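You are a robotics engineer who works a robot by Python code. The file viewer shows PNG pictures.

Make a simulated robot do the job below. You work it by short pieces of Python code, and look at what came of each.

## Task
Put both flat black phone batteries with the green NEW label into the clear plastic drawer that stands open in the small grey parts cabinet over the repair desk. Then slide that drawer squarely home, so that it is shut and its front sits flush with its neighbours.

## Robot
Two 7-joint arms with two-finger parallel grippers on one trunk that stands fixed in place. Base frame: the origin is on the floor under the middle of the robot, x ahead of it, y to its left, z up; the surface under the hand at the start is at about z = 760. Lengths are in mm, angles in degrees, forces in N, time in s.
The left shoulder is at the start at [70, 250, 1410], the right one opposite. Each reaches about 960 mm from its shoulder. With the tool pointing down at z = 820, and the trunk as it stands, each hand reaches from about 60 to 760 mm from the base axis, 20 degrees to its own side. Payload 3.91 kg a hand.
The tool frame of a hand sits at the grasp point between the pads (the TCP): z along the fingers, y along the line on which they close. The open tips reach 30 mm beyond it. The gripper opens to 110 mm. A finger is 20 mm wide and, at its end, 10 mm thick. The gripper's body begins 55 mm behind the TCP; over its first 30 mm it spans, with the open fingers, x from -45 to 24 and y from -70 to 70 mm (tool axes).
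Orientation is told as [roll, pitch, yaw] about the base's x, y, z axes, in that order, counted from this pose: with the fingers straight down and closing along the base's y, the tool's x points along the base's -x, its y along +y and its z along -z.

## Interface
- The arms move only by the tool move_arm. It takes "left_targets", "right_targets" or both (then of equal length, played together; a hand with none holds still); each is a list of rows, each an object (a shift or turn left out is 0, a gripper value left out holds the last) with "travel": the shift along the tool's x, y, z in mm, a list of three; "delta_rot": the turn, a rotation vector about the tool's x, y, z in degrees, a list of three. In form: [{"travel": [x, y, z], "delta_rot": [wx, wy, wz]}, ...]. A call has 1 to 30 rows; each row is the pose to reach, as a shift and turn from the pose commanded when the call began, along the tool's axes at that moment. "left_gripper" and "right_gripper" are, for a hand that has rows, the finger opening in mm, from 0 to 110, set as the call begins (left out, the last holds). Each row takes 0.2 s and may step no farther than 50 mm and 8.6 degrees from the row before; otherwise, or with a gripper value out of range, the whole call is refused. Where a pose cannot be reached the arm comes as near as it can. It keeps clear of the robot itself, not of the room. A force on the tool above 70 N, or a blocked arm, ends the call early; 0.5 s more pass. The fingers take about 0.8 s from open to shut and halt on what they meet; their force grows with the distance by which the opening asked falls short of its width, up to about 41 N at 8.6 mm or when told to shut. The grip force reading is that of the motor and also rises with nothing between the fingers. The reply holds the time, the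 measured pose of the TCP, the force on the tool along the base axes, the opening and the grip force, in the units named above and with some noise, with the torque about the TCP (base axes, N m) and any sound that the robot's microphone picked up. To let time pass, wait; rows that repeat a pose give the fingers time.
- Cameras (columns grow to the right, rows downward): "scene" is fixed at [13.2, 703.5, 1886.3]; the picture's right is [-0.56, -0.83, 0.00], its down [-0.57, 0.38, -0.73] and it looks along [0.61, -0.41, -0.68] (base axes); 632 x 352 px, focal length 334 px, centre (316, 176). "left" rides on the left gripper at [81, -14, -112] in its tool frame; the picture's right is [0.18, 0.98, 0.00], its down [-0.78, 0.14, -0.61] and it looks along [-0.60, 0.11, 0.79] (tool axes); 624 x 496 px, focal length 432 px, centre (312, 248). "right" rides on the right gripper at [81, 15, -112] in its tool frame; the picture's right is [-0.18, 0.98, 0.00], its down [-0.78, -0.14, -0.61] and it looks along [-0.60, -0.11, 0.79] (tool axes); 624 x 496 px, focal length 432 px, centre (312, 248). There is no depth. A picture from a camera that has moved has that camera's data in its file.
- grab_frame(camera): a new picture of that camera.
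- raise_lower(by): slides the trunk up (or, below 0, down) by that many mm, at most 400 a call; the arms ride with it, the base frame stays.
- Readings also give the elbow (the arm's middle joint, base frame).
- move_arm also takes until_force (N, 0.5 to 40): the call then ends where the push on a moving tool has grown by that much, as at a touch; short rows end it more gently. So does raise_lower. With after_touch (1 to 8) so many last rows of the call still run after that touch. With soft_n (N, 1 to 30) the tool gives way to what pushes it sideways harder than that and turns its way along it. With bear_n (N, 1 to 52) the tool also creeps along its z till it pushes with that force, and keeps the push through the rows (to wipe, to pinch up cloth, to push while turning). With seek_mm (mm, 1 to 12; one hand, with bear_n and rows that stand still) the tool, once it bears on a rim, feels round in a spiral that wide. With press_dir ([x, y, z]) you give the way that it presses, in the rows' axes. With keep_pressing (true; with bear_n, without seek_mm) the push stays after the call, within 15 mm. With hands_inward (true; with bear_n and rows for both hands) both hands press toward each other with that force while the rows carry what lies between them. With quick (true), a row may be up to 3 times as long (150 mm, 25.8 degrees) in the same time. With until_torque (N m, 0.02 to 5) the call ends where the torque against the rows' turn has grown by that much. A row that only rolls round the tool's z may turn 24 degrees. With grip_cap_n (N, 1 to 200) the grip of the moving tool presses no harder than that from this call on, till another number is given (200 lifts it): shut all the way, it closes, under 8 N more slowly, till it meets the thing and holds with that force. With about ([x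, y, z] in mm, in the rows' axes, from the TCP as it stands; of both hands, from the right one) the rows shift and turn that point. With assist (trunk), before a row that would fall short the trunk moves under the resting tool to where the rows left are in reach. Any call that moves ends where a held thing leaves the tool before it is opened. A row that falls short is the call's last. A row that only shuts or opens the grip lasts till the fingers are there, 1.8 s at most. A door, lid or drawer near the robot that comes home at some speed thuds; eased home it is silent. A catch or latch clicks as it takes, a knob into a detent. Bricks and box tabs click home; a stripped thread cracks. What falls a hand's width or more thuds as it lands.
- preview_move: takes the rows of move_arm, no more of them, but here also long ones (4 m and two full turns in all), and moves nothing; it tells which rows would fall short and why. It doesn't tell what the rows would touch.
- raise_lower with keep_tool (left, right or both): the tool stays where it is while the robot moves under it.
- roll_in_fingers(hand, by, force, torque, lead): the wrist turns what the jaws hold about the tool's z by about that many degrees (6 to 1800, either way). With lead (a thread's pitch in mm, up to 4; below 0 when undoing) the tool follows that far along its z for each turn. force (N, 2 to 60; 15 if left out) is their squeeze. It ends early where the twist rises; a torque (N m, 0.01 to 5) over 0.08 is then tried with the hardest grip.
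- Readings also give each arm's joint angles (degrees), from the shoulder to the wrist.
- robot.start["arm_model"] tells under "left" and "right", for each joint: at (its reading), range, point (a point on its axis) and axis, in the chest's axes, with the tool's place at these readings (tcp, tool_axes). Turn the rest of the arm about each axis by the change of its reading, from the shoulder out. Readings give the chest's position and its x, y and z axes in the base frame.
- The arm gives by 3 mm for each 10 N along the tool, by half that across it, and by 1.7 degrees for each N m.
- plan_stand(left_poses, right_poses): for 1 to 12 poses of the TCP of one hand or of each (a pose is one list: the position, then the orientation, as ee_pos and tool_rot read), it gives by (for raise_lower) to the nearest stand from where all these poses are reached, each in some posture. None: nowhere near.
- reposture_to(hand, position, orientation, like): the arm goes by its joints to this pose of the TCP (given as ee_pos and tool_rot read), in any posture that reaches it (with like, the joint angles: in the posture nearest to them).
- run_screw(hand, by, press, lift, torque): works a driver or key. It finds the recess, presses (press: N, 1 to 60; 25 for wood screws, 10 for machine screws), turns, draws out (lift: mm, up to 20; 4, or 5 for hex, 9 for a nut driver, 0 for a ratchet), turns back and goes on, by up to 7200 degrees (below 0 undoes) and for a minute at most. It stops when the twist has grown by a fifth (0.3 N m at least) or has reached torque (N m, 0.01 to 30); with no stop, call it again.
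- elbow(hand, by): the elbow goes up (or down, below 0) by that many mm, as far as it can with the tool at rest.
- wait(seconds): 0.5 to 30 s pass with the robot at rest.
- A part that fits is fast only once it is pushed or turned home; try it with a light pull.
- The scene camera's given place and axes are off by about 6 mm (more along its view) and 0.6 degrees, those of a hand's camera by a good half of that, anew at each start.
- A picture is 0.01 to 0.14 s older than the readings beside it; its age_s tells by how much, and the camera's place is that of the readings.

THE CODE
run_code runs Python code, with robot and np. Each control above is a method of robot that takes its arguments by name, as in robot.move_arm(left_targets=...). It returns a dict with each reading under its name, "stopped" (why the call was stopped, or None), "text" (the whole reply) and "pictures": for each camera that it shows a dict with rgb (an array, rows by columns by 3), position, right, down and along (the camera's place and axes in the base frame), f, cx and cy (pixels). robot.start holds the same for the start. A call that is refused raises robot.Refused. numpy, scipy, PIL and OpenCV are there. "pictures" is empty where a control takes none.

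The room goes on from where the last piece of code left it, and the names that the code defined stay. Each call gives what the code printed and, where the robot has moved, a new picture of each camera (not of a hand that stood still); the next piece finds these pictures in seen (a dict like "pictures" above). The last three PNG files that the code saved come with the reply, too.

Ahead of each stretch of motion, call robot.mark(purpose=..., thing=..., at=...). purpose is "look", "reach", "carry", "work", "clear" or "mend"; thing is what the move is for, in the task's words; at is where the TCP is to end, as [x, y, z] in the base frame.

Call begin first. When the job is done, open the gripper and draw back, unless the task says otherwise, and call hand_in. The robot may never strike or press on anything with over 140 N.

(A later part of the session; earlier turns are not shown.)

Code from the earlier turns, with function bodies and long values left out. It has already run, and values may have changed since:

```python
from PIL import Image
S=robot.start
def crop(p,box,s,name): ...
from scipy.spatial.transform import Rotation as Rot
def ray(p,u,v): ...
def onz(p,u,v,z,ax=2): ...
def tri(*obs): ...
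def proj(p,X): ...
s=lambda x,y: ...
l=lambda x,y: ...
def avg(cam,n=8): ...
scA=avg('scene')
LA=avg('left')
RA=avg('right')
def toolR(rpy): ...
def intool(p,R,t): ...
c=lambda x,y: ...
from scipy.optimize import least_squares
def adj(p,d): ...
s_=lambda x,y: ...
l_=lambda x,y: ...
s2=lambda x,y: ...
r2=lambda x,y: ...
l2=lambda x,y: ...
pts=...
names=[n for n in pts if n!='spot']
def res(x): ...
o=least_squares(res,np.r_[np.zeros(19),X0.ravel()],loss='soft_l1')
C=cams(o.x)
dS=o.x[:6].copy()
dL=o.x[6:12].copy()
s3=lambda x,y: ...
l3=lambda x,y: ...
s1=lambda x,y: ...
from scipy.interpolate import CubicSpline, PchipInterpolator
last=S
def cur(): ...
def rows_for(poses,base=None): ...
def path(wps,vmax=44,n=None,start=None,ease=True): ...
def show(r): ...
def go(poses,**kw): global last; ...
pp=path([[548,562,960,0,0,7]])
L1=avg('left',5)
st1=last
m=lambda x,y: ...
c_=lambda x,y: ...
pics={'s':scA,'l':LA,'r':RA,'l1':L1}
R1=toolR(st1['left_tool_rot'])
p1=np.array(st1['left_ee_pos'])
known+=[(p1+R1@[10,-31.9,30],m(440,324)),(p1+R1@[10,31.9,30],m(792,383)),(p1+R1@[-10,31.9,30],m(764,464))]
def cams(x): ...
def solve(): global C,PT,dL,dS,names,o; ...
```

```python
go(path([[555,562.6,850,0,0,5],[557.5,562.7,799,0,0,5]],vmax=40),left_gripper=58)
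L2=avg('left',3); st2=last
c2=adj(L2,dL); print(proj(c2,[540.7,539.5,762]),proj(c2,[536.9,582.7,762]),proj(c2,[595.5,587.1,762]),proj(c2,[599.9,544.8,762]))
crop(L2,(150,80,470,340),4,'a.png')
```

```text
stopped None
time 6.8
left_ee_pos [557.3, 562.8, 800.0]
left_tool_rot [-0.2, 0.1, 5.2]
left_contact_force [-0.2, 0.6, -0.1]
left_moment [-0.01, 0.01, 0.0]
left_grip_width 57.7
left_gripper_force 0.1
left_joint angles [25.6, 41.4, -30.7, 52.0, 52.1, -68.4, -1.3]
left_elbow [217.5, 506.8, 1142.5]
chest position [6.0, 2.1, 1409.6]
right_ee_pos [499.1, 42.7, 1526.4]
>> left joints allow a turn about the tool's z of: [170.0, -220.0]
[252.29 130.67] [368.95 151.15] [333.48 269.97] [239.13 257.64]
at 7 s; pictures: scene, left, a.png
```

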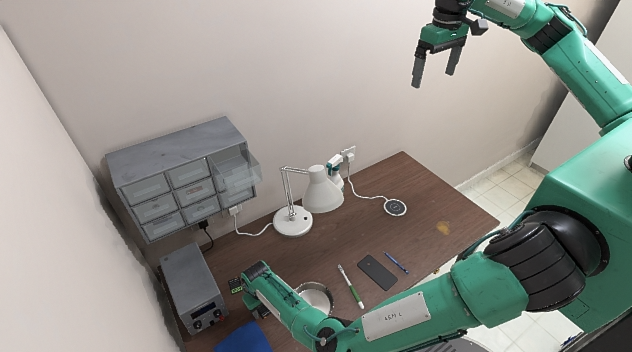

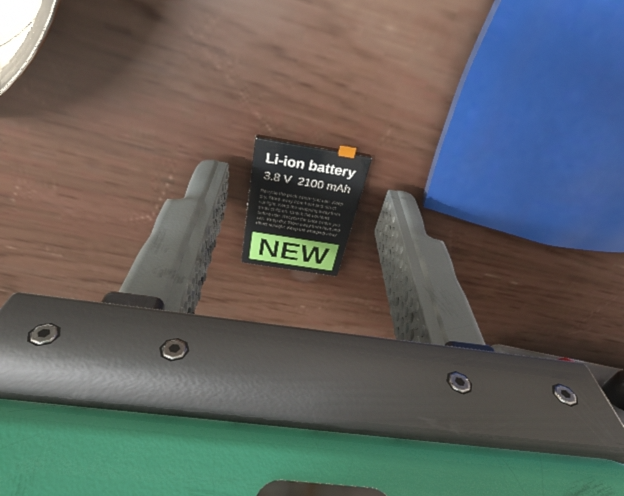

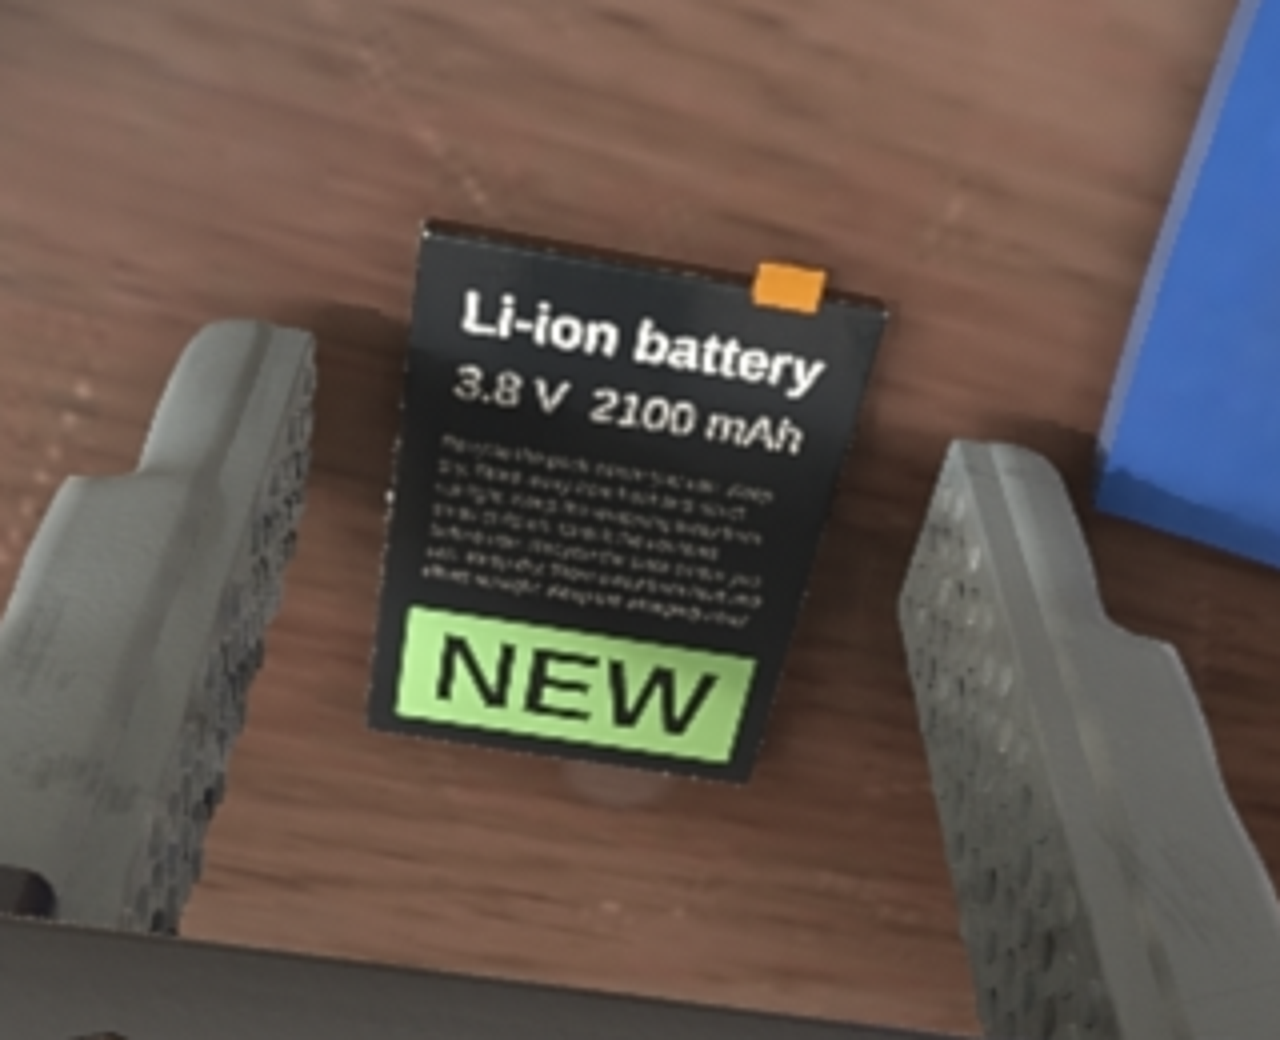

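```python
ps=[[558.3,563.5,797.5,0,0,5],[559,564,795.5,0,0,5]]+[[559,564,z,0,0,5] for z in np.arange(794,781,-1.0)]
go(ps,until_force=2.5)
```

```text
stopped stopped in row 9 (left hand): the force on the tool changed by as much as was asked; the commanded pose now lies on the row's line, as far along as the tool got
time 9.1
left_ee_pos [560.3, 563.0, 790.1]
left_tool_rot [0.2, -0.3, 5.2]
left_contact_force [0.9, 0.1, 0.6]
left_moment [-0.02, -0.01, 0.01]
left_grip_width 57.7
left_gripper_force 0.0
left_joint angles [26.2, 40.3, -31.0, 49.5, 51.5, -67.0, -2.3]
left_elbow [221.5, 502.9, 1136.6]
chest position [5.9, 2.1, 1409.5]
right_ee_pos [499.2, 42.7, 1526.3]
>> left joints allow a turn about the tool's z of: [170.0, -210.0]
>> stopped in row 9 (left hand): the force on the tool changed by as much as was asked; the commanded pose now lies on the row's line, as far along as the tool got
at 9 s; pictures: scene, left
```

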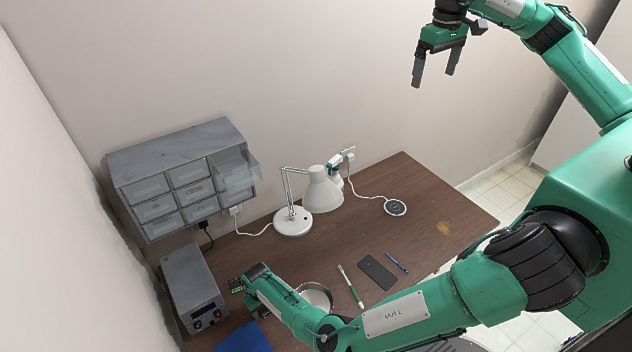

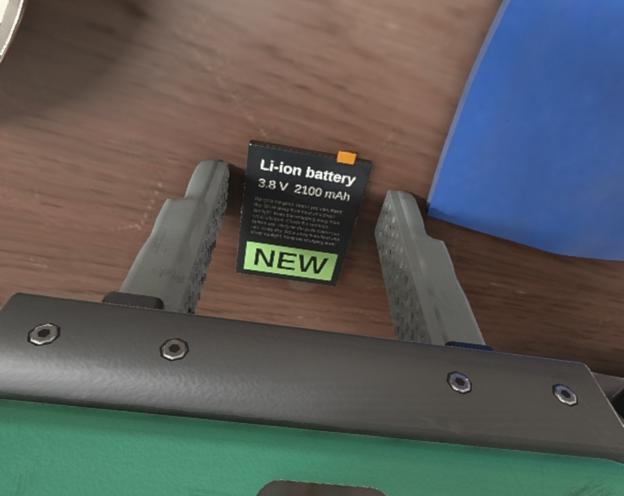

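```python
last=robot.move_arm(left_targets=[{'travel':[0,0,0]}],left_gripper=0,grip_cap_n=15); show(last)
L3=avg('left',3); st3=last
crop(L3,(150,80,470,340),4,'a.png')
```

```text
stopped None
time 10.7
left_ee_pos [560.1, 563.3, 789.8]
left_tool_rot [0.2, 0.0, 5.2]
left_contact_force [-0.1, 0.5, -0.5]
left_moment [-0.05, -0.02, 0.0]
left_grip_width 43.3
left_gripper_force 12.1
left_joint angles [26.3, 40.2, -31.0, 49.2, 51.5, -67.1, -2.5]
left_elbow [224.9, 500.1, 1137.8]
chest position [5.9, 2.0, 1409.6]
right_ee_pos [499.1, 42.6, 1526.4]
>> left joints allow a turn about the tool's z of: [170.0, -210.0]
at 11 s; pictures: scene, left, a.png
```

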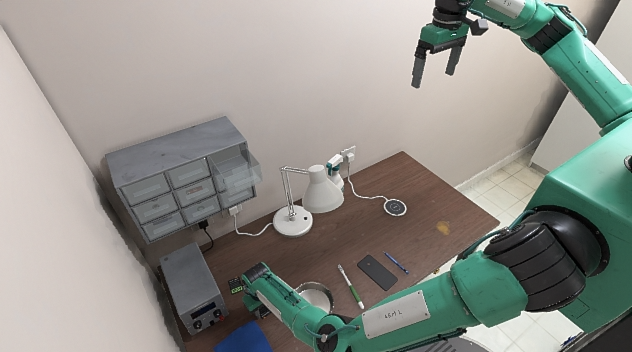

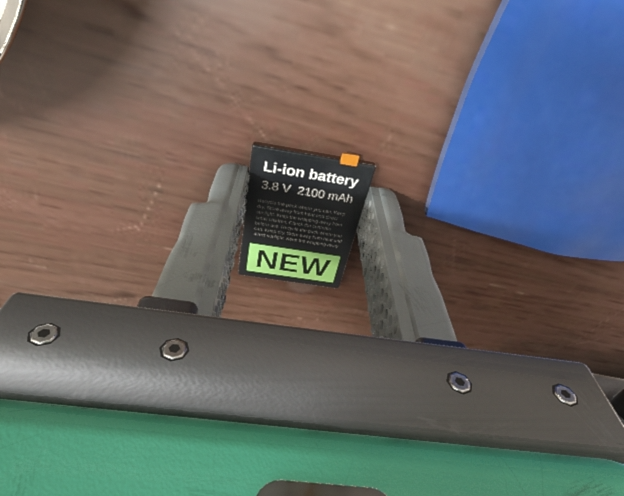

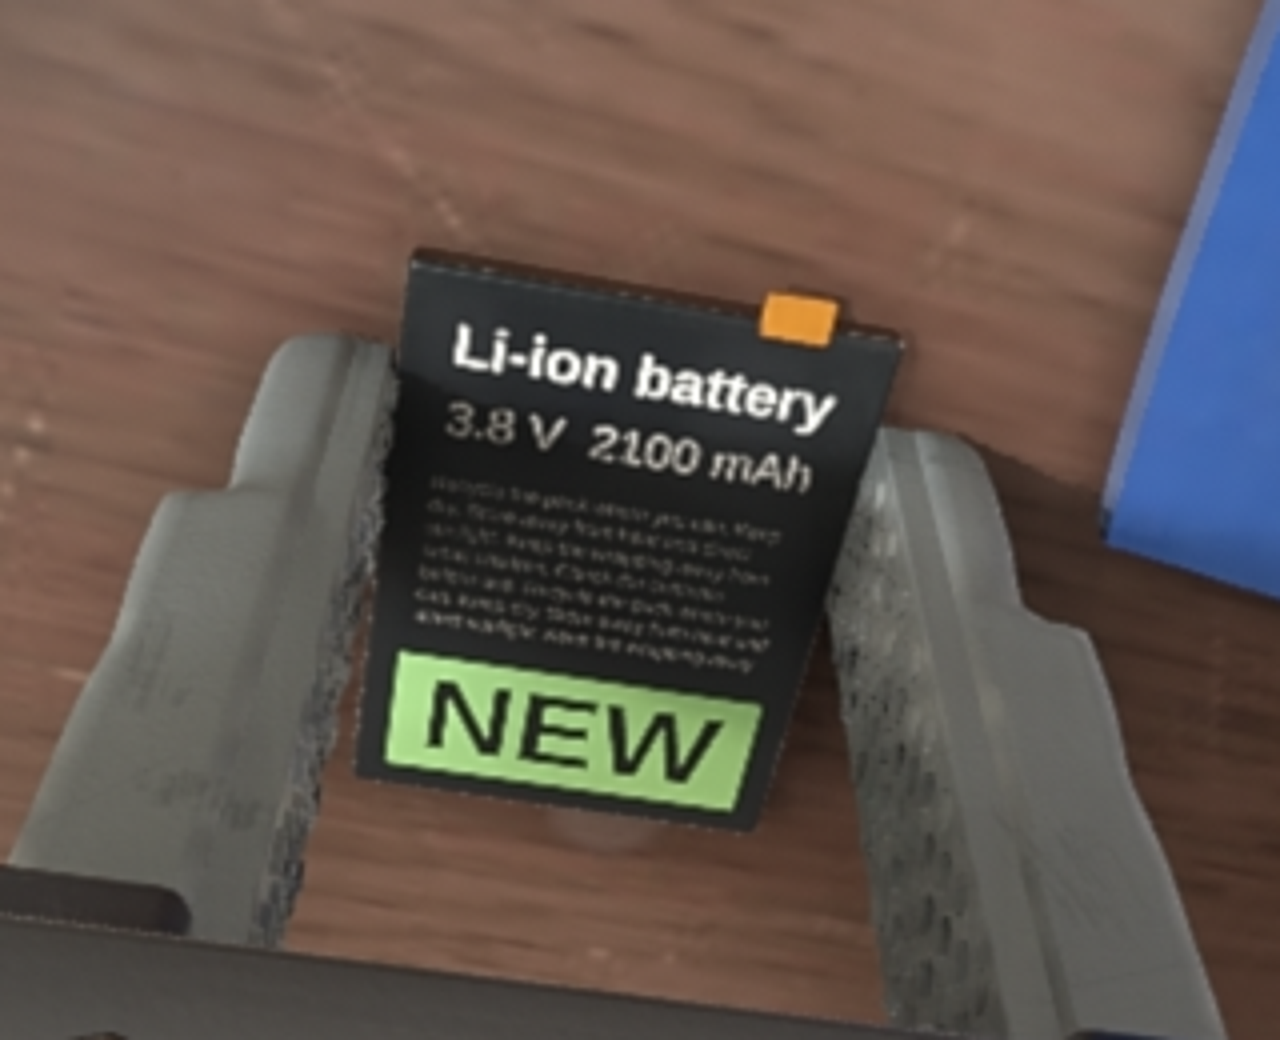

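```python
robot.mark(purpose="carry",thing="first phone battery into the open clear drawer",at=[770,505,1258])
pp=path([[559,562,860,0,0,5],[552,535,1150,0,0,2],[568,516,1315,0,0,0.5],[625,508,1372,0,0,0],[705,505,1378,0,0,0]],vmax=42)
print(len(pp)); print(pp[:,:3].round())
pv=robot.preview_move(left_targets=rows_for(pp))['text']; print(pv)
if 'every row' in pv:
    go(pp)
    L4=avg('left',6); st4=last; S4=avg('scene',6)
    crop(L4,(0,0,624,360),2,'a.png'); crop(S4,(170,90,290,220),8,'b.png')
```

```text
19
[[ 560.  563.  801.]
 [ 560.  563.  827.]
 [ 559.  562.  868.]
 [ 558.  560.  909.]
 [ 557.  557.  950.]
 [ 555.  553.  991.]
 [ 554.  548. 1032.]
 [ 553.  544. 1074.]
 [ 552.  539. 1115.]
 [ 552.  534. 1156.]
 [ 553.  530. 1197.]
 [ 556.  525. 1238.]
 [ 561.  521. 1278.]
 [ 569.  516. 1319.]
 [ 592.  511. 1352.]
 [ 627.  508. 1372.]
 [ 668.  506. 1377.]
 [ 694.  505. 1378.]
 [ 705.  505. 1378.]]
every row is in reach
stopped None
time 15.6
left_ee_pos [703.5, 502.8, 1378.3]
left_tool_rot [0.0, 0.3, 0.1]
left_contact_force [0.4, 0.8, 0.0]
left_moment [-0.02, 0.03, -0.02]
left_grip_width 43.3
left_gripper_force 12.3
left_joint angles [96.9, 47.8, -74.5, 57.2, 82.3, -109.8, 8.7]
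left_elbow [348.8, 531.9, 1448.8]
chest position [5.7, 3.7, 1410.0]
right_ee_pos [499.3, 42.6, 1526.4]
>> left joints allow a turn about the tool's z of: [180.0, -160.0]
at 16 s; pictures: scene, left, a.png, b.png
```

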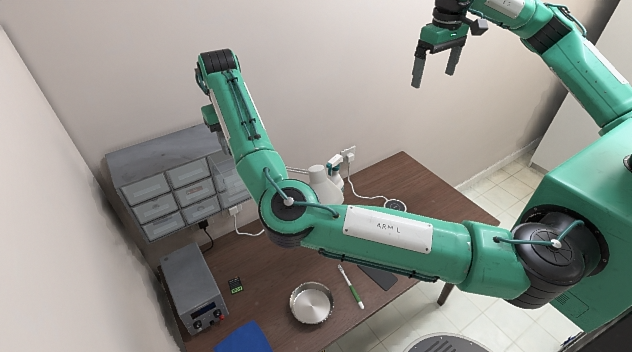

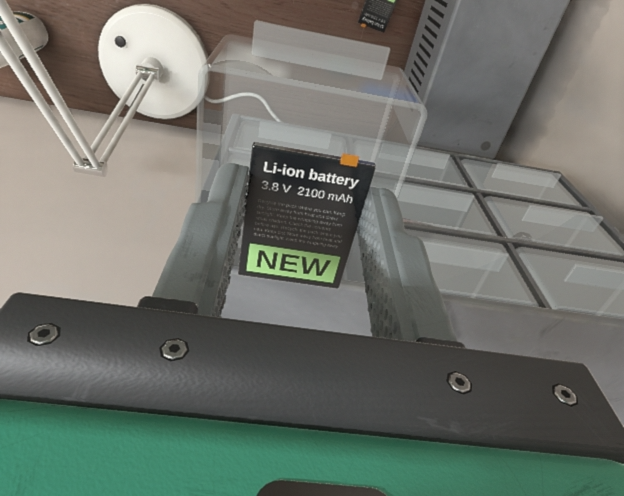

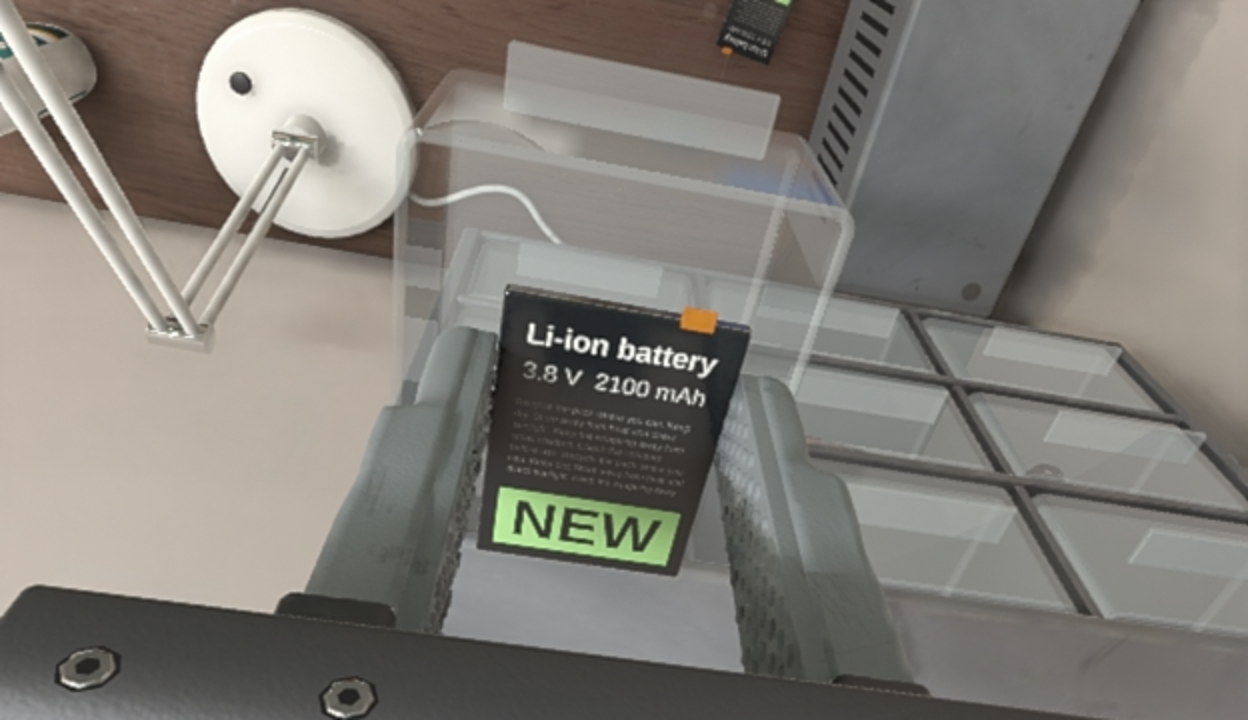

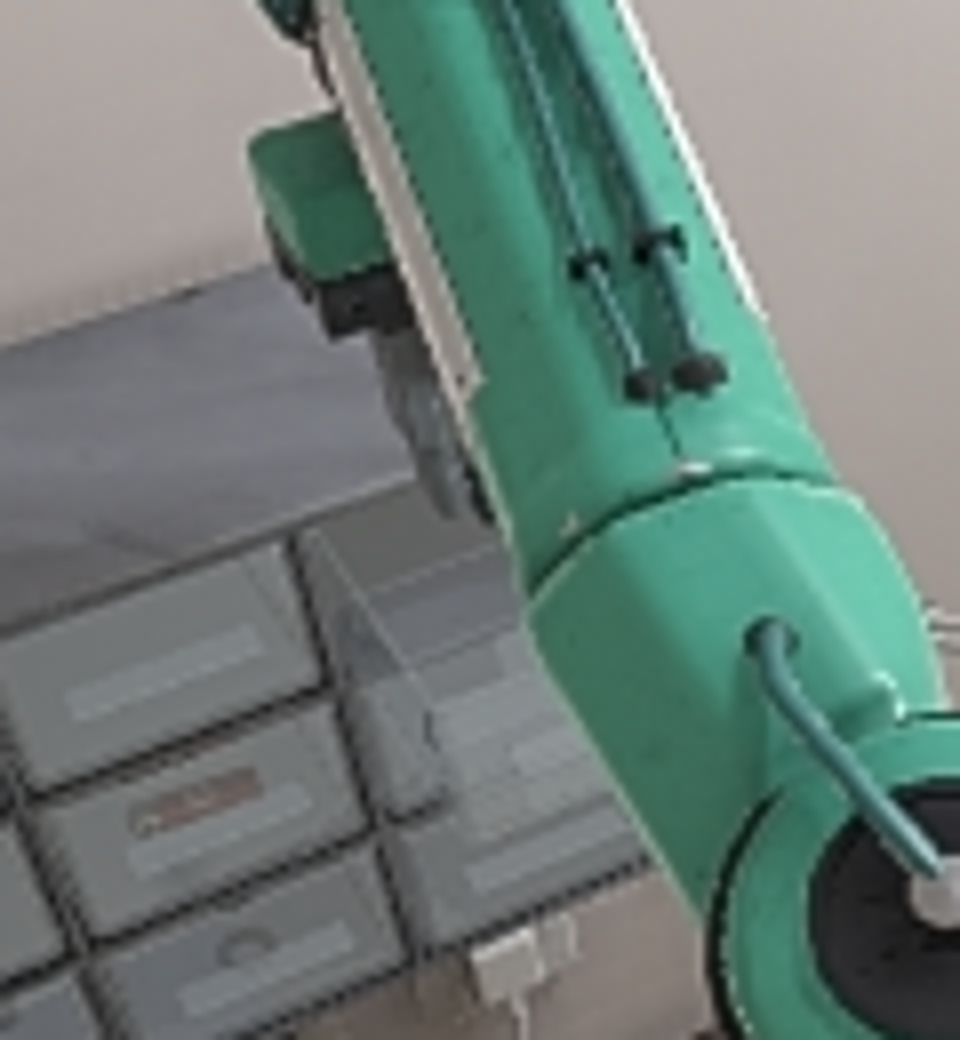

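```python
pics.update(l2=L2,l4=L4)
q=lambda x,y:('l4',x/2,y/2); k2=lambda x,y:('l2',150+x/4,80+y/4)
s3_=lambda x,y:('s',190+x/10,120+y/10); l3_=lambda x,y:('l',210+x/9,250+y/9)
pts['Btab'][0].append(q(727,51)); pts['btn'][0].append(q(240,83)); pts['pdot'][0].append(q(971,291))
pts['cbl'][0].append(q(1121,343)); pts['cbr'][0].append(q(466,227))
pts['Atab'][0].append(k2(790,288)); pts['cloth1'][0].append(k2(1096,512))
pts['x11']=([s3_(218,562),l_(388,1120)][:1]+[q(803,452)],None); del pts['x11']
pts['x21']=([s_(330,361),q(1018,481)],None)
pts['x22']=([s_(360,436),q(956,384),l_(640,1030)],None)
pts['x23']=([s_(389,504),q(910,310),l_(627,908)],None)
pts['dTR']=([s3_(692,440),q(396,128)],None)
pts['dTL']=([s3_(338,595),q(858,208)],None)
pts['dBR']=([s3_(722,605),l3_(165,325),q(448,66)],None)
pts['dBL']=([s3_(385,765),l3_(820,410),q(808,136)],None)
def res(x):
    C=cams(x); X=x[19:].reshape(-1,3); r=[]
    for n,P in zip(names,X):
        for c,u,v in pts[n][0]: r+=list((proj(C[c],P)-[u,v])/(0.6 if c in('s','l','r') else 1.5)/(2 if n[0]=='d' else 1))
        if pts[n][1]: r.append((P[2]-pts[n][1]-x[18])/0.7)
    for P,(c,u,v) in known: r+=list((proj(C[c],P)-[u,v])/(1.5 if c=='s' else 3))
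    r+=list(x[:6]/[5,5,8,.6,.6,.6])+list(x[6:12]/[3,3,4,.35,.35,.35])+list(x[12:18]/[3,3,4,.35,.35,.35])+[x[18]/.5]
    return np.array(r)
solve()
c4=C['l4']
for z in(1296,1300,1304): print('top edge',z,onz(c4,1245/2,632/2,z),onz(c4,890/2,594/2,z),onz(c4,700/2,572/2,z))
def enh(p,box,s,name,lo=None,hi=None):
    a=np.asarray(p['rgb'],float)[box[1]:box[3],box[0]:box[2]]
    lo=np.percentile(a,2) if lo is None else lo; hi=np.percentile(a,98) if hi is None else hi
    im=Image.fromarray((np.clip((a-lo)/(hi-lo),0,1)*255).astype(np.uint8)); im.resize((im.width*s,im.height*s),Image.BICUBIC).save(name)
enh(L4,(180,0,450,220),5,'a.png',70,190)
enh(L4,(390,130,624,340),5,'b.png',60,170)
```

```text
20.064023847256998 [-4.54 -0.9   5.44  0.32 -0.4  -0.18  3.59 -1.08  2.38  0.64  0.06 -0.02 -0.36  0.83  0.55 -0.14 -0.13  0.02 -0.06]
A [567.35 563.87 764.99] [0.5, 0.5, 1.0]
B [701.32 608.33 764.82] [0.3, 0.5, 2.6]
Btab [731.2  591.79 764.72] [0.5, 0.5, 0.2, 1.9, 1.7]
cbl [ 787.49  797.76 1062.65] [0.2, 0.4, 2.2]
cbr [ 789.1   442.19 1060.44] [0.3, 0.1, 0.1, 0.3]
pFL [608.65 795.44 922.45] [0.2, 0.1]
pFR [612.11 673.56 914.32] [0.9, 0.4]
pBR [837.93 671.56 919.93] [0.2, 0.1]
pBL [832.   794.55 928.47] [0.2, 0.1]
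pdot [827.05 778.39 917.88] [0.2, 0.2, 0.5]
red [603.13 696.08 790.86] [0.1, 0.1, 0.4]
btn [818.2  233.51 778.22] [0.1, 0.0, 0.2]
lampelbow [926.35 267.08 999.23] [0.4, 0.2]
bowl [474.36 423.13 779.58] [0.2, 0.1]
Atab [537.42 573.8  765.36] [0.4, 2.9, 2.1]
spotB [708.47 573.18 759.97] [0.2, 0.6, 0.3]
cloth1 [549.19 608.32 771.26] [0.3, 2.4, 0.8, 0.7]
cloth2 [541.26 760.18 759.53] [0.3, 0.5]
knob [602.45 703.74 830.41] [0.2, 0.2, 0.2]
knob2 [602.35 768.56 831.31] [0.1, 0.1, 0.1]
x21 [ 790.36  677.88 1220.06] [0.4, 0.8]
x22 [ 792.14  678.91 1140.27] [0.3, 0.3, 0.3]
x23 [ 792.05  679.26 1061.01] [0.3, 0.3, 0.2]
dTR [ 680.9   451.94 1289.73] [1.0, 0.8]
dTL [ 680.53  558.25 1286.66] [0.2, 0.2]
dBR [ 680.94  452.89 1222.66] [1.2, 0.7, 1.0]
dBL [ 681.27  557.31 1221.24] [0.1, 0.5, 1.4]
known [array([-1.3, -2. ]), array([-0.2,  0.3]), array([0.3, 0.1]), array([ 1.7, -0.6]), array([1.2, 2.4]), array([ 0.2, -3. ]), array([-0.6,  1.2]), array([ 1.6, -0.9]), array([-1.3, -2. ]), array([-2.1,  0.8])]
top edge 1296 [ 785.91  723.65 1296.  ] [ 789.92  605.41 1296.  ] [ 791.28  545.65 1296.  ]
top edge 1300 [ 782.54  718.84 1300.  ] [ 786.46  603.05 1300.  ] [ 787.79  544.53 1300.  ]
top edge 1304 [ 779.16  714.03 1304.  ] [ 783.    600.69 1304.  ] [ 784.31  543.4  1304.  ]
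at 16 s; pictures: a.png, b.png
```

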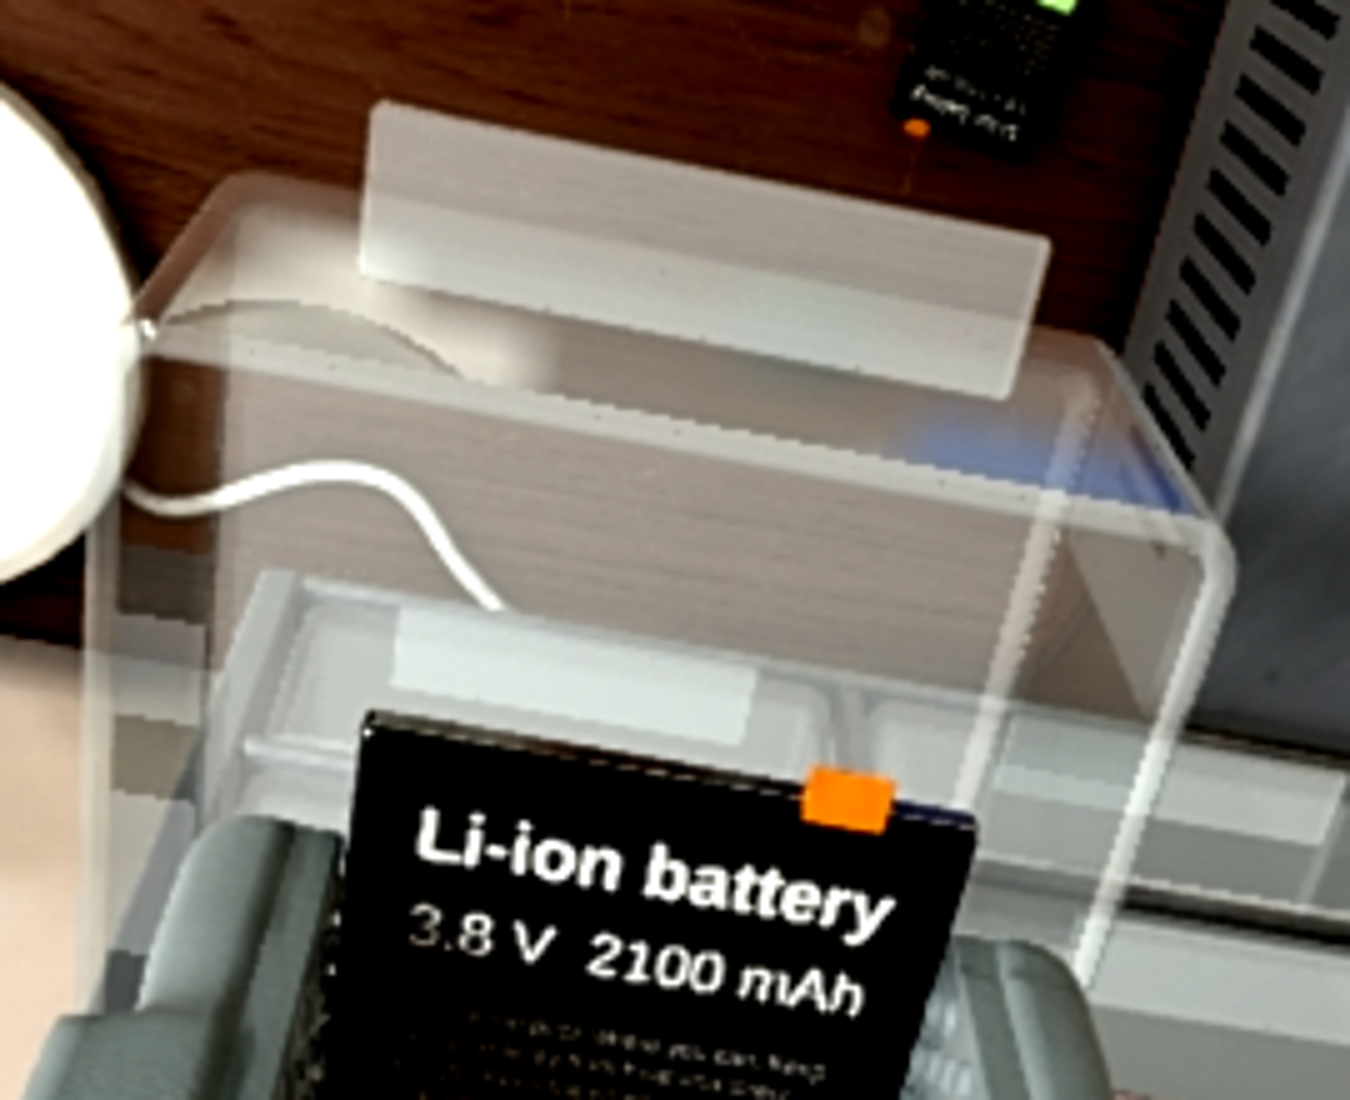

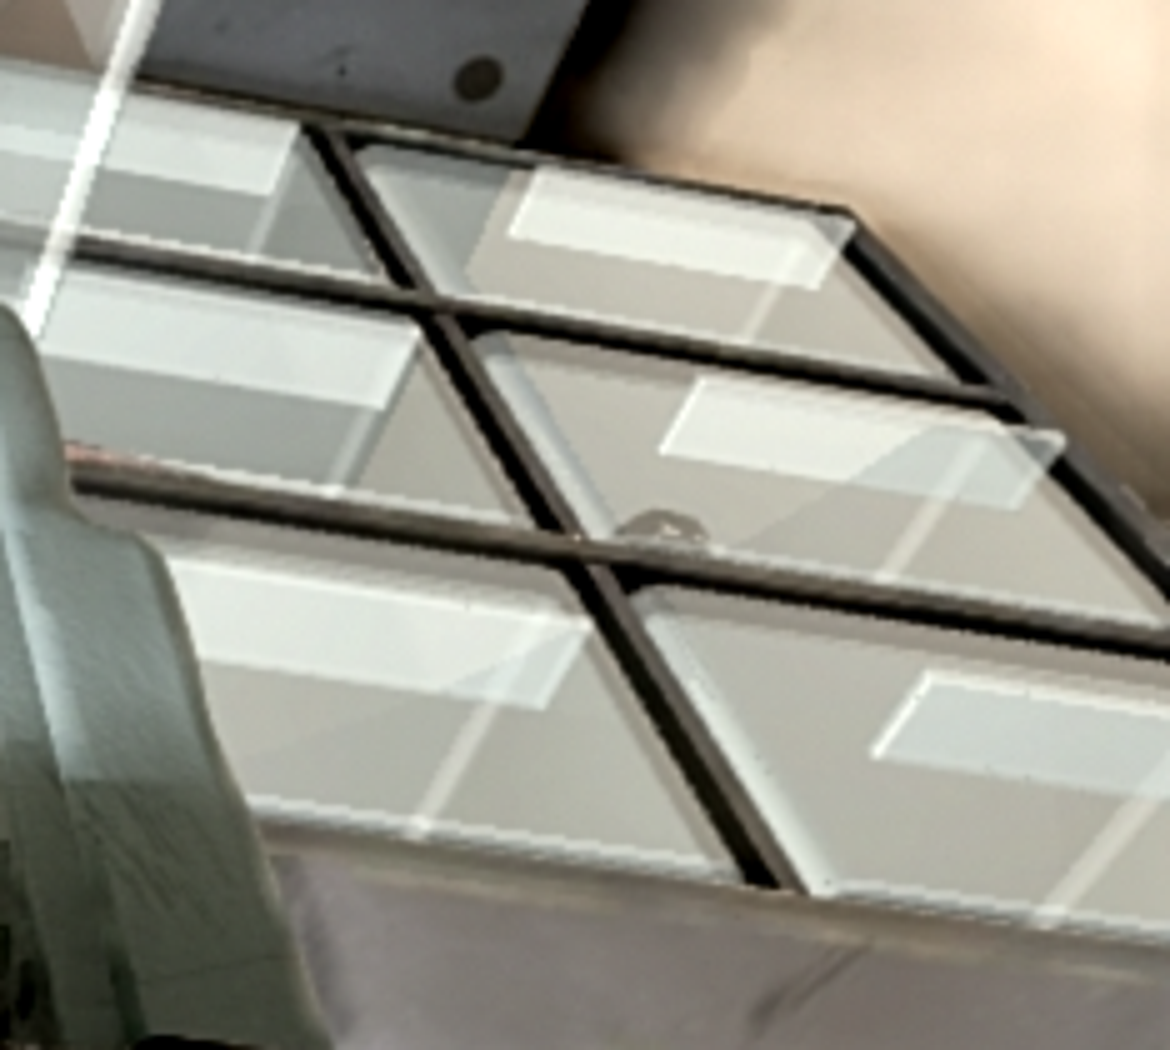

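```python
pp=path([[722,504.5,1335,0,0,0],[731,505,1295,0,0,0],[755,505,1268,0,0,0]],vmax=26); print(pp[:,:3].round())
go(pp)
L5=avg('left',6); st5=last; S5=avg('scene',6)
crop(L5,(0,0,624,360),2,'a.png'); crop(S5,(170,90,290,220),8,'b.png')
```

```text
[[ 706.  503. 1373.]
 [ 712.  504. 1361.]
 [ 720.  504. 1341.]
 [ 725.  505. 1320.]
 [ 730.  505. 1299.]
 [ 741.  505. 1281.]
 [ 751.  505. 1271.]
 [ 755.  505. 1268.]]
stopped None
time 18.1
left_ee_pos [756.2, 507.1, 1268.5]
left_tool_rot [0.1, -0.4, -0.4]
left_contact_force [0.5, 0.2, -0.8]
left_moment [0.01, 0.01, -0.03]
left_grip_width 43.3
left_gripper_force 12.1
left_joint angles [89.0, 41.9, -76.5, 45.7, 80.1, -98.0, 2.6]
left_elbow [378.3, 502.9, 1410.8]
chest position [6.9, 2.0, 1411.4]
right_ee_pos [499.5, 42.7, 1526.3]
>> left joints allow a turn about the tool's z of: [170.0, -170.0]
at 18 s; pictures: scene, left, a.png, b.png
```

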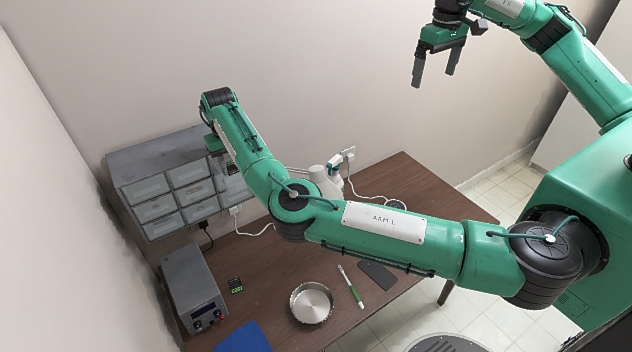

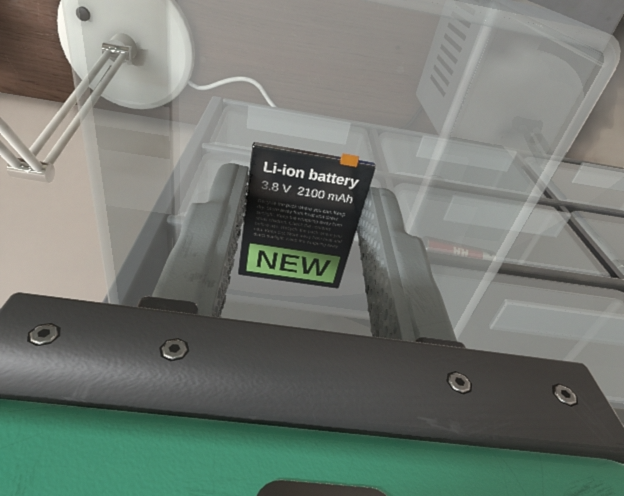

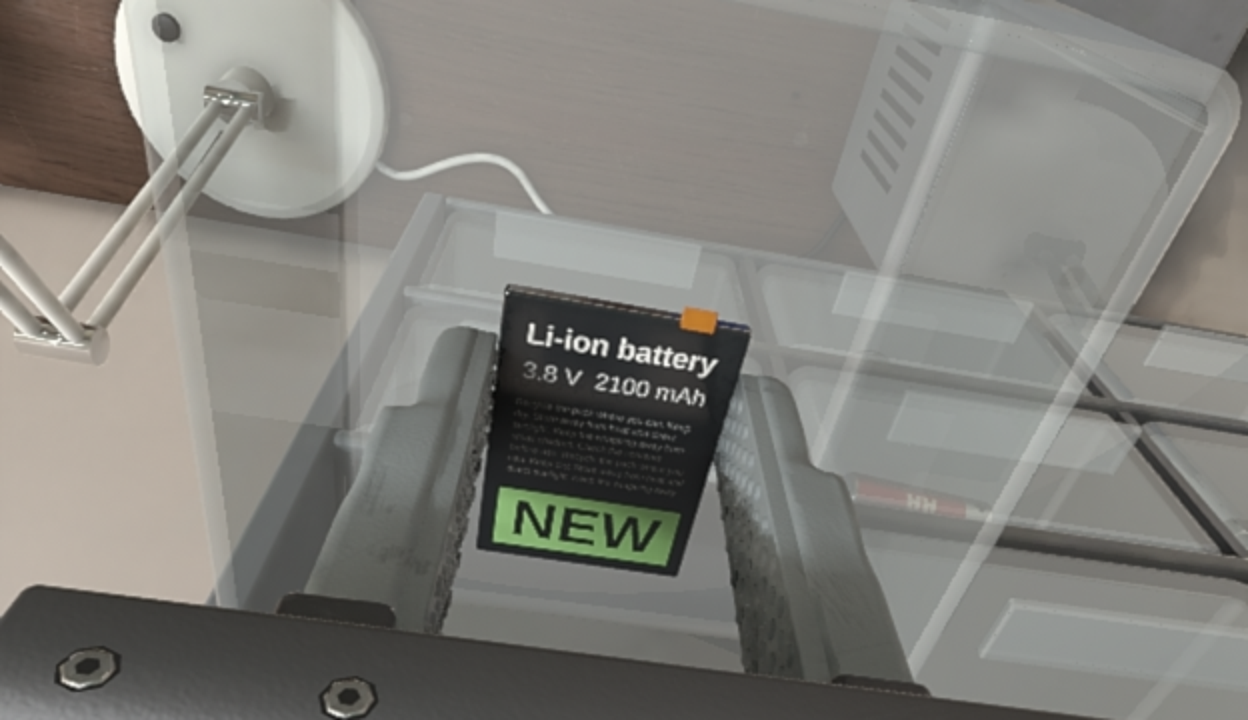

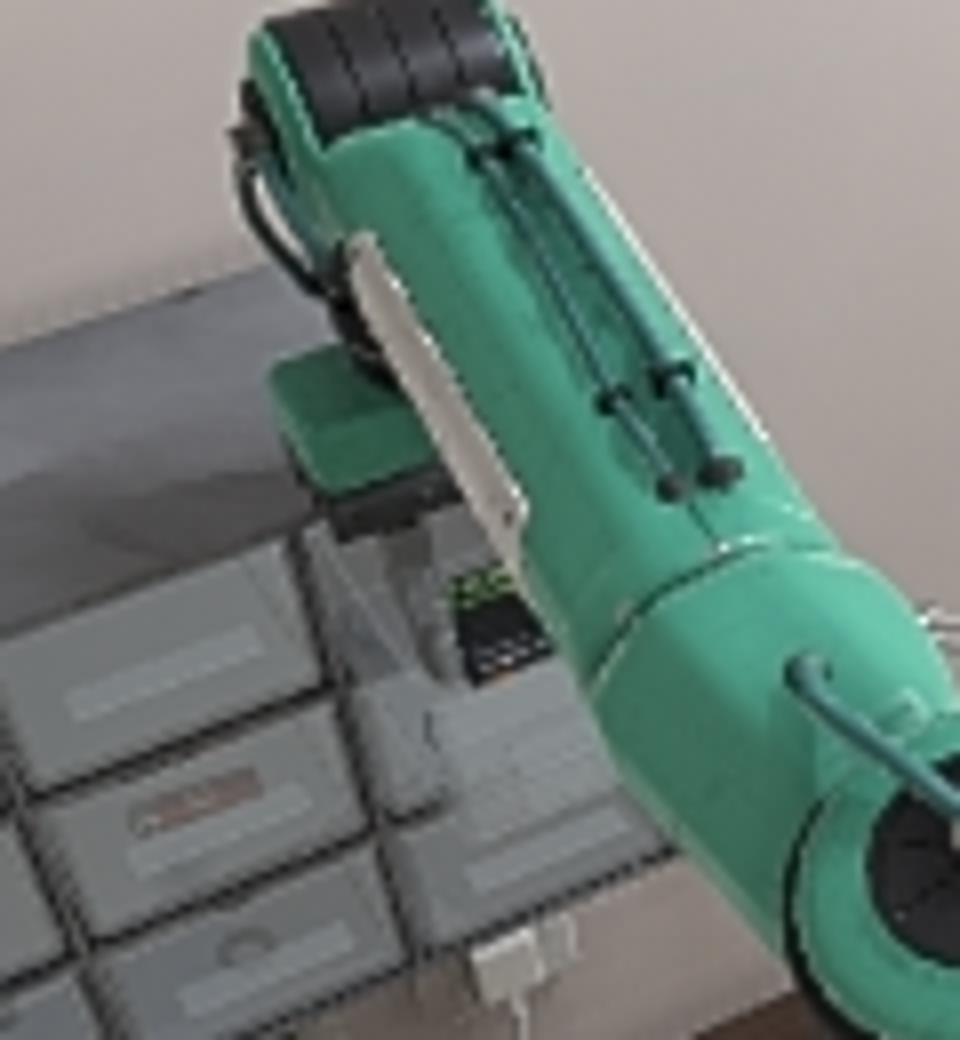

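```python
c5=adj(L5,dL)
print(tri((c5,1240/2,565/2),(c4,1018/2,481/2),(C['s'],*s_(330,361)[1:])), tri((c5,1250/2,78/2),(c4,858/2,208/2),(C['s'],*s3_(338,595)[1:])))
ps=[[760,506.5,1266,0,0,0],[764,506,1263.5,0,0,0],[767.5,505.5,1261,0,0,0],[769,505.5,1259,0,0,0]]+[[769,505.5,z,0,0,0] for z in np.arange(1257.8,1250,-.9)]
go(ps,until_force=2)
```

```text
(array([ 793.9,  678.2, 1216.1]), [2.5, 2.6, 1.8]) (array([ 681.7,  558.4, 1285.9]), [1.4, 0.9, 0.9])
stopped stopped in row 10 (left hand): the force on the tool changed by as much as was asked; the commanded pose now lies on the row's line, as far along as the tool got
time 20.6
left_ee_pos [768.4, 503.2, 1256.2]
left_tool_rot [0.2, 0.2, 0.2]
left_contact_force [0.0, -0.4, -0.7]
left_moment [-0.03, -0.01, -0.03]
left_grip_width 43.3
left_gripper_force 12.2
left_joint angles [88.6, 38.8, -76.5, 40.3, 79.4, -97.1, 0.7]
left_elbow [396.2, 485.6, 1407.7]
chest position [7.0, 2.0, 1411.4]
right_ee_pos [499.5, 42.7, 1526.2]
>> left joints allow a turn about the tool's z of: [170.0, -170.0]
>> stopped in row 10 (left hand): the force on the tool changed by as much as was asked; the commanded pose now lies on the row's line, as far along as the tool got
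at 21 s; pictures: scene, left
```

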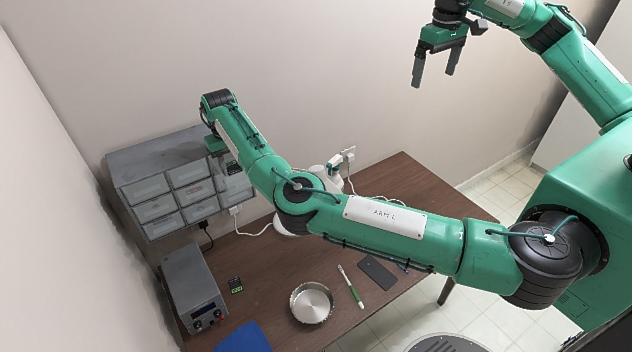

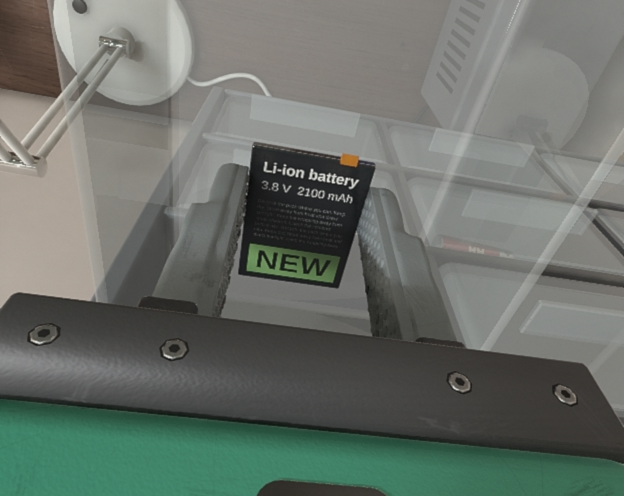

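```python
robot.mark(purpose="clear",thing="first phone battery, now in the drawer",at=[700,510,1350])
last=robot.move_arm(left_targets=[{'travel':[0,0,0]}],left_gripper=54); show(last)
c1=C['l1']
print('psu foot',onz(c1,390.7,280,760),onz(c1,361.4,335,760),onz(c4,850/2,2/2,760),onz(c4,815/2,140/2,760),onz(c5,832/2,188/2,760))
print('psu top edge',onz(c4,918/2,2/2,918),onz(c4,850/2,200/2,918))
from PIL import ImageDraw
def boxdraw(p,st,hand,box,s,name,bxs):
    im=Image.fromarray(np.asarray(p['rgb']).astype(np.uint8)).crop(box); im=im.resize((im.width*s,im.height*s),Image.BICUBIC); d=ImageDraw.Draw(im)
    R=toolR(st[hand+'_tool_rot']); t=np.array(st[hand+'_ee_pos'])
    for (x0,x1,y0,y1,z),col in bxs:
        P=[(proj(p,t+R@[x,y,z])-box[:2])*s for x,y in[(x0,y0),(x1,y0),(x1,y1),(x0,y1),(x0,y0)]]
        d.line([tuple(a) for a in P],fill=col)
    im.save(name)
bx=[((-45,24,-60,60,-55),'red'),((-45,24,-60,60,-105),'yellow'),((-10,10,55,65,30),'blue'),((-10,10,-65,-55,30),'blue')]
boxdraw(C['s'],S,'right',(400,0,500,100),10,'a.png',bx)
boxdraw(C['s'],S,'left',(245,90,345,205),9,'b.png',bx)
```

```text
stopped None
time 21.1
left_ee_pos [767.5, 502.9, 1255.8]
left_tool_rot [0.1, 0.2, 0.2]
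left_contact_force [0.4, 0.1, 2.5]
left_moment [0.02, 0.01, 0.0]
left_grip_width 54.1
left_gripper_force 0.1
left_joint angles [88.6, 38.7, -76.5, 39.9, 79.4, -97.1, 0.5]
left_elbow [394.7, 483.4, 1408.8]
chest position [6.7, 2.0, 1411.4]
right_ee_pos [499.1, 42.7, 1526.4]
>> left joints allow a turn about the tool's z of: [170.0, -170.0]
psu foot [681.73 675.61 760.  ] [755.6  675.53 760.  ] [685.96 675.25 760.  ] [784.31 680.   760.  ] [849.   676.26 760.  ]
psu top edge [665.26 674.2  918.  ] [781.57 673.56 918.  ]
at 21 s; pictures: scene, left, a.png, b.png
```

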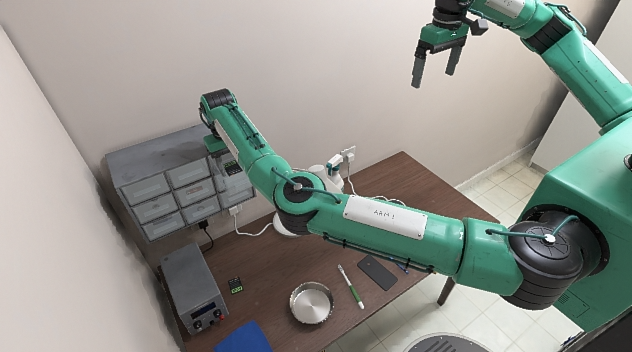

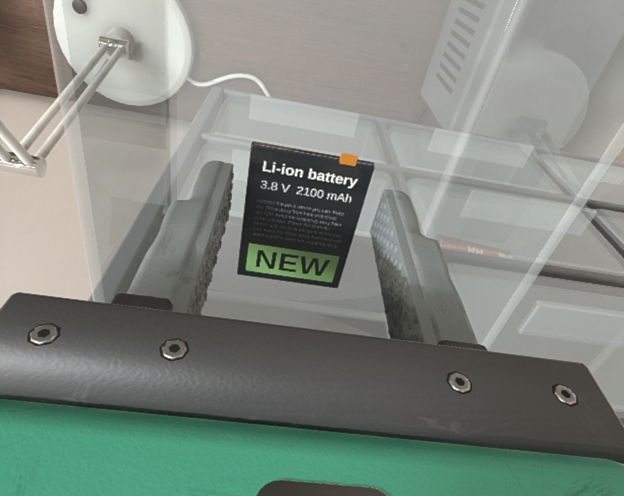

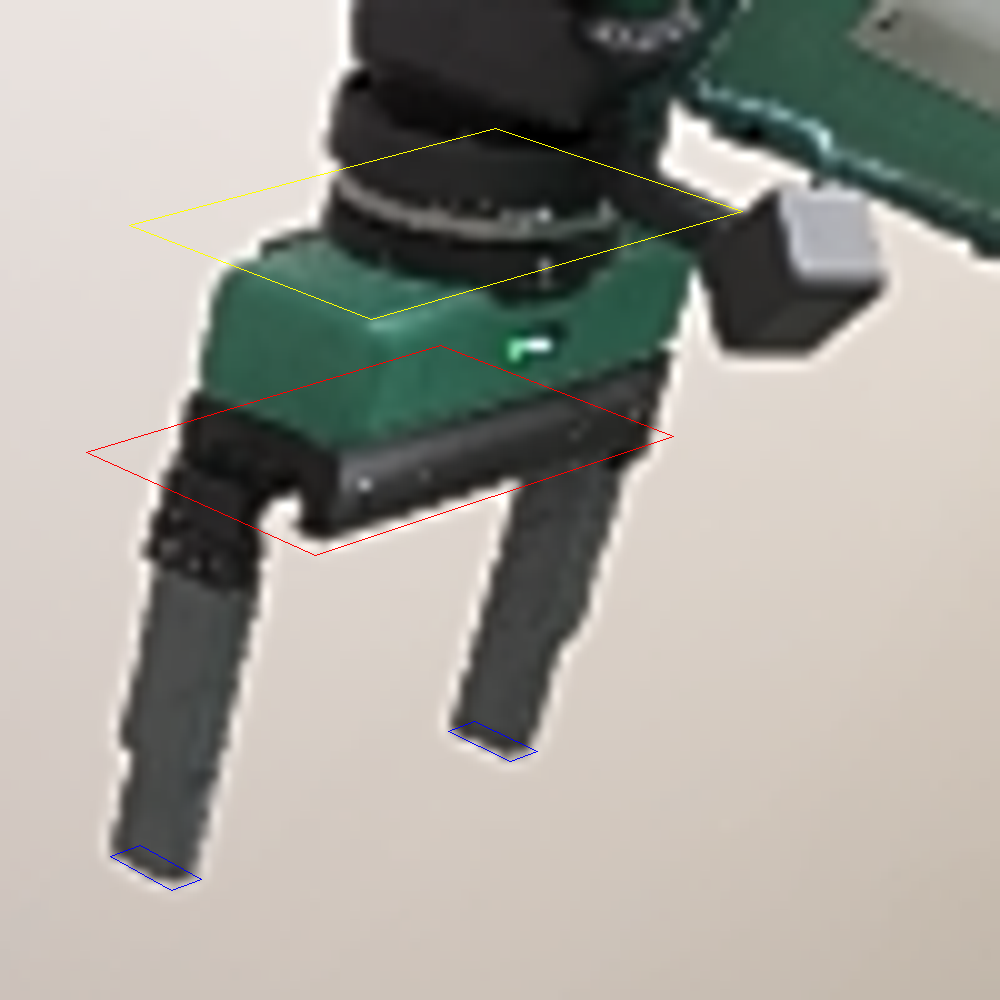

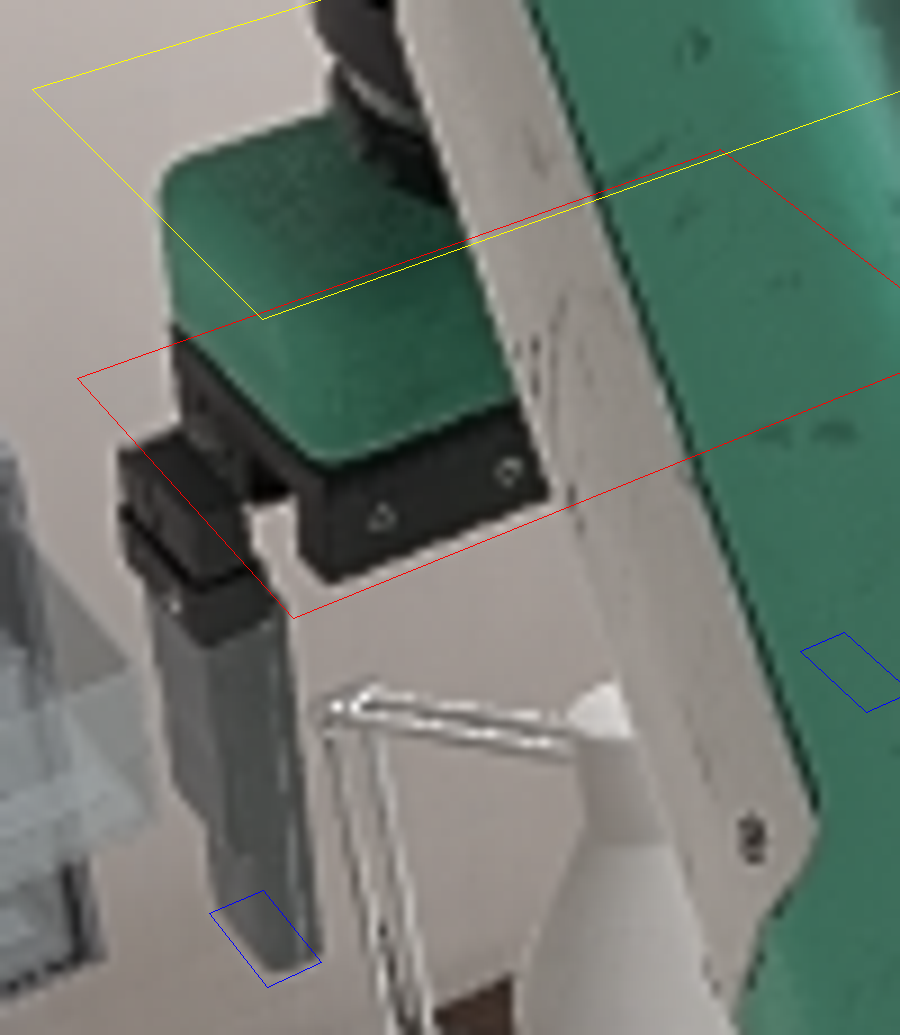

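```python
robot.mark(purpose="clear",thing="first phone battery, now in the drawer",at=[570,540,1330])
pp=path([[764,503.5,1285,0,0,0],[742,505,1335,0,0,0],[670,512,1356,0,0,-1],[570,540,1330,0,0,-4]],vmax=40); print(pp[:,:3].round())
go(pp)
S6=avg('scene',4); crop(S6,(170,90,290,220),8,'b.png')
```

```text
[[ 767.  503. 1266.]
 [ 763.  504. 1291.]
 [ 748.  505. 1328.]
 [ 715.  507. 1348.]
 [ 676.  511. 1356.]
 [ 637.  518. 1354.]
 [ 600.  529. 1344.]
 [ 579.  537. 1335.]
 [ 570.  540. 1330.]]
stopped None
time 23.3
left_ee_pos [569.7, 540.2, 1329.5]
left_tool_rot [0.0, -0.1, -4.1]
left_contact_force [-0.8, 0.4, 0.1]
left_moment [-0.02, -0.01, 0.0]
left_grip_width 54.2
left_gripper_force 0.1
left_joint angles [87.8, 70.7, -70.4, 88.1, 88.4, -107.2, 12.9]
left_elbow [220.7, 621.4, 1411.9]
chest position [5.0, 3.0, 1411.5]
right_ee_pos [499.5, 42.6, 1526.2]
>> left joints allow a turn about the tool's z of: [180.0, -160.0]
at 23 s; pictures: scene, left, b.png
```

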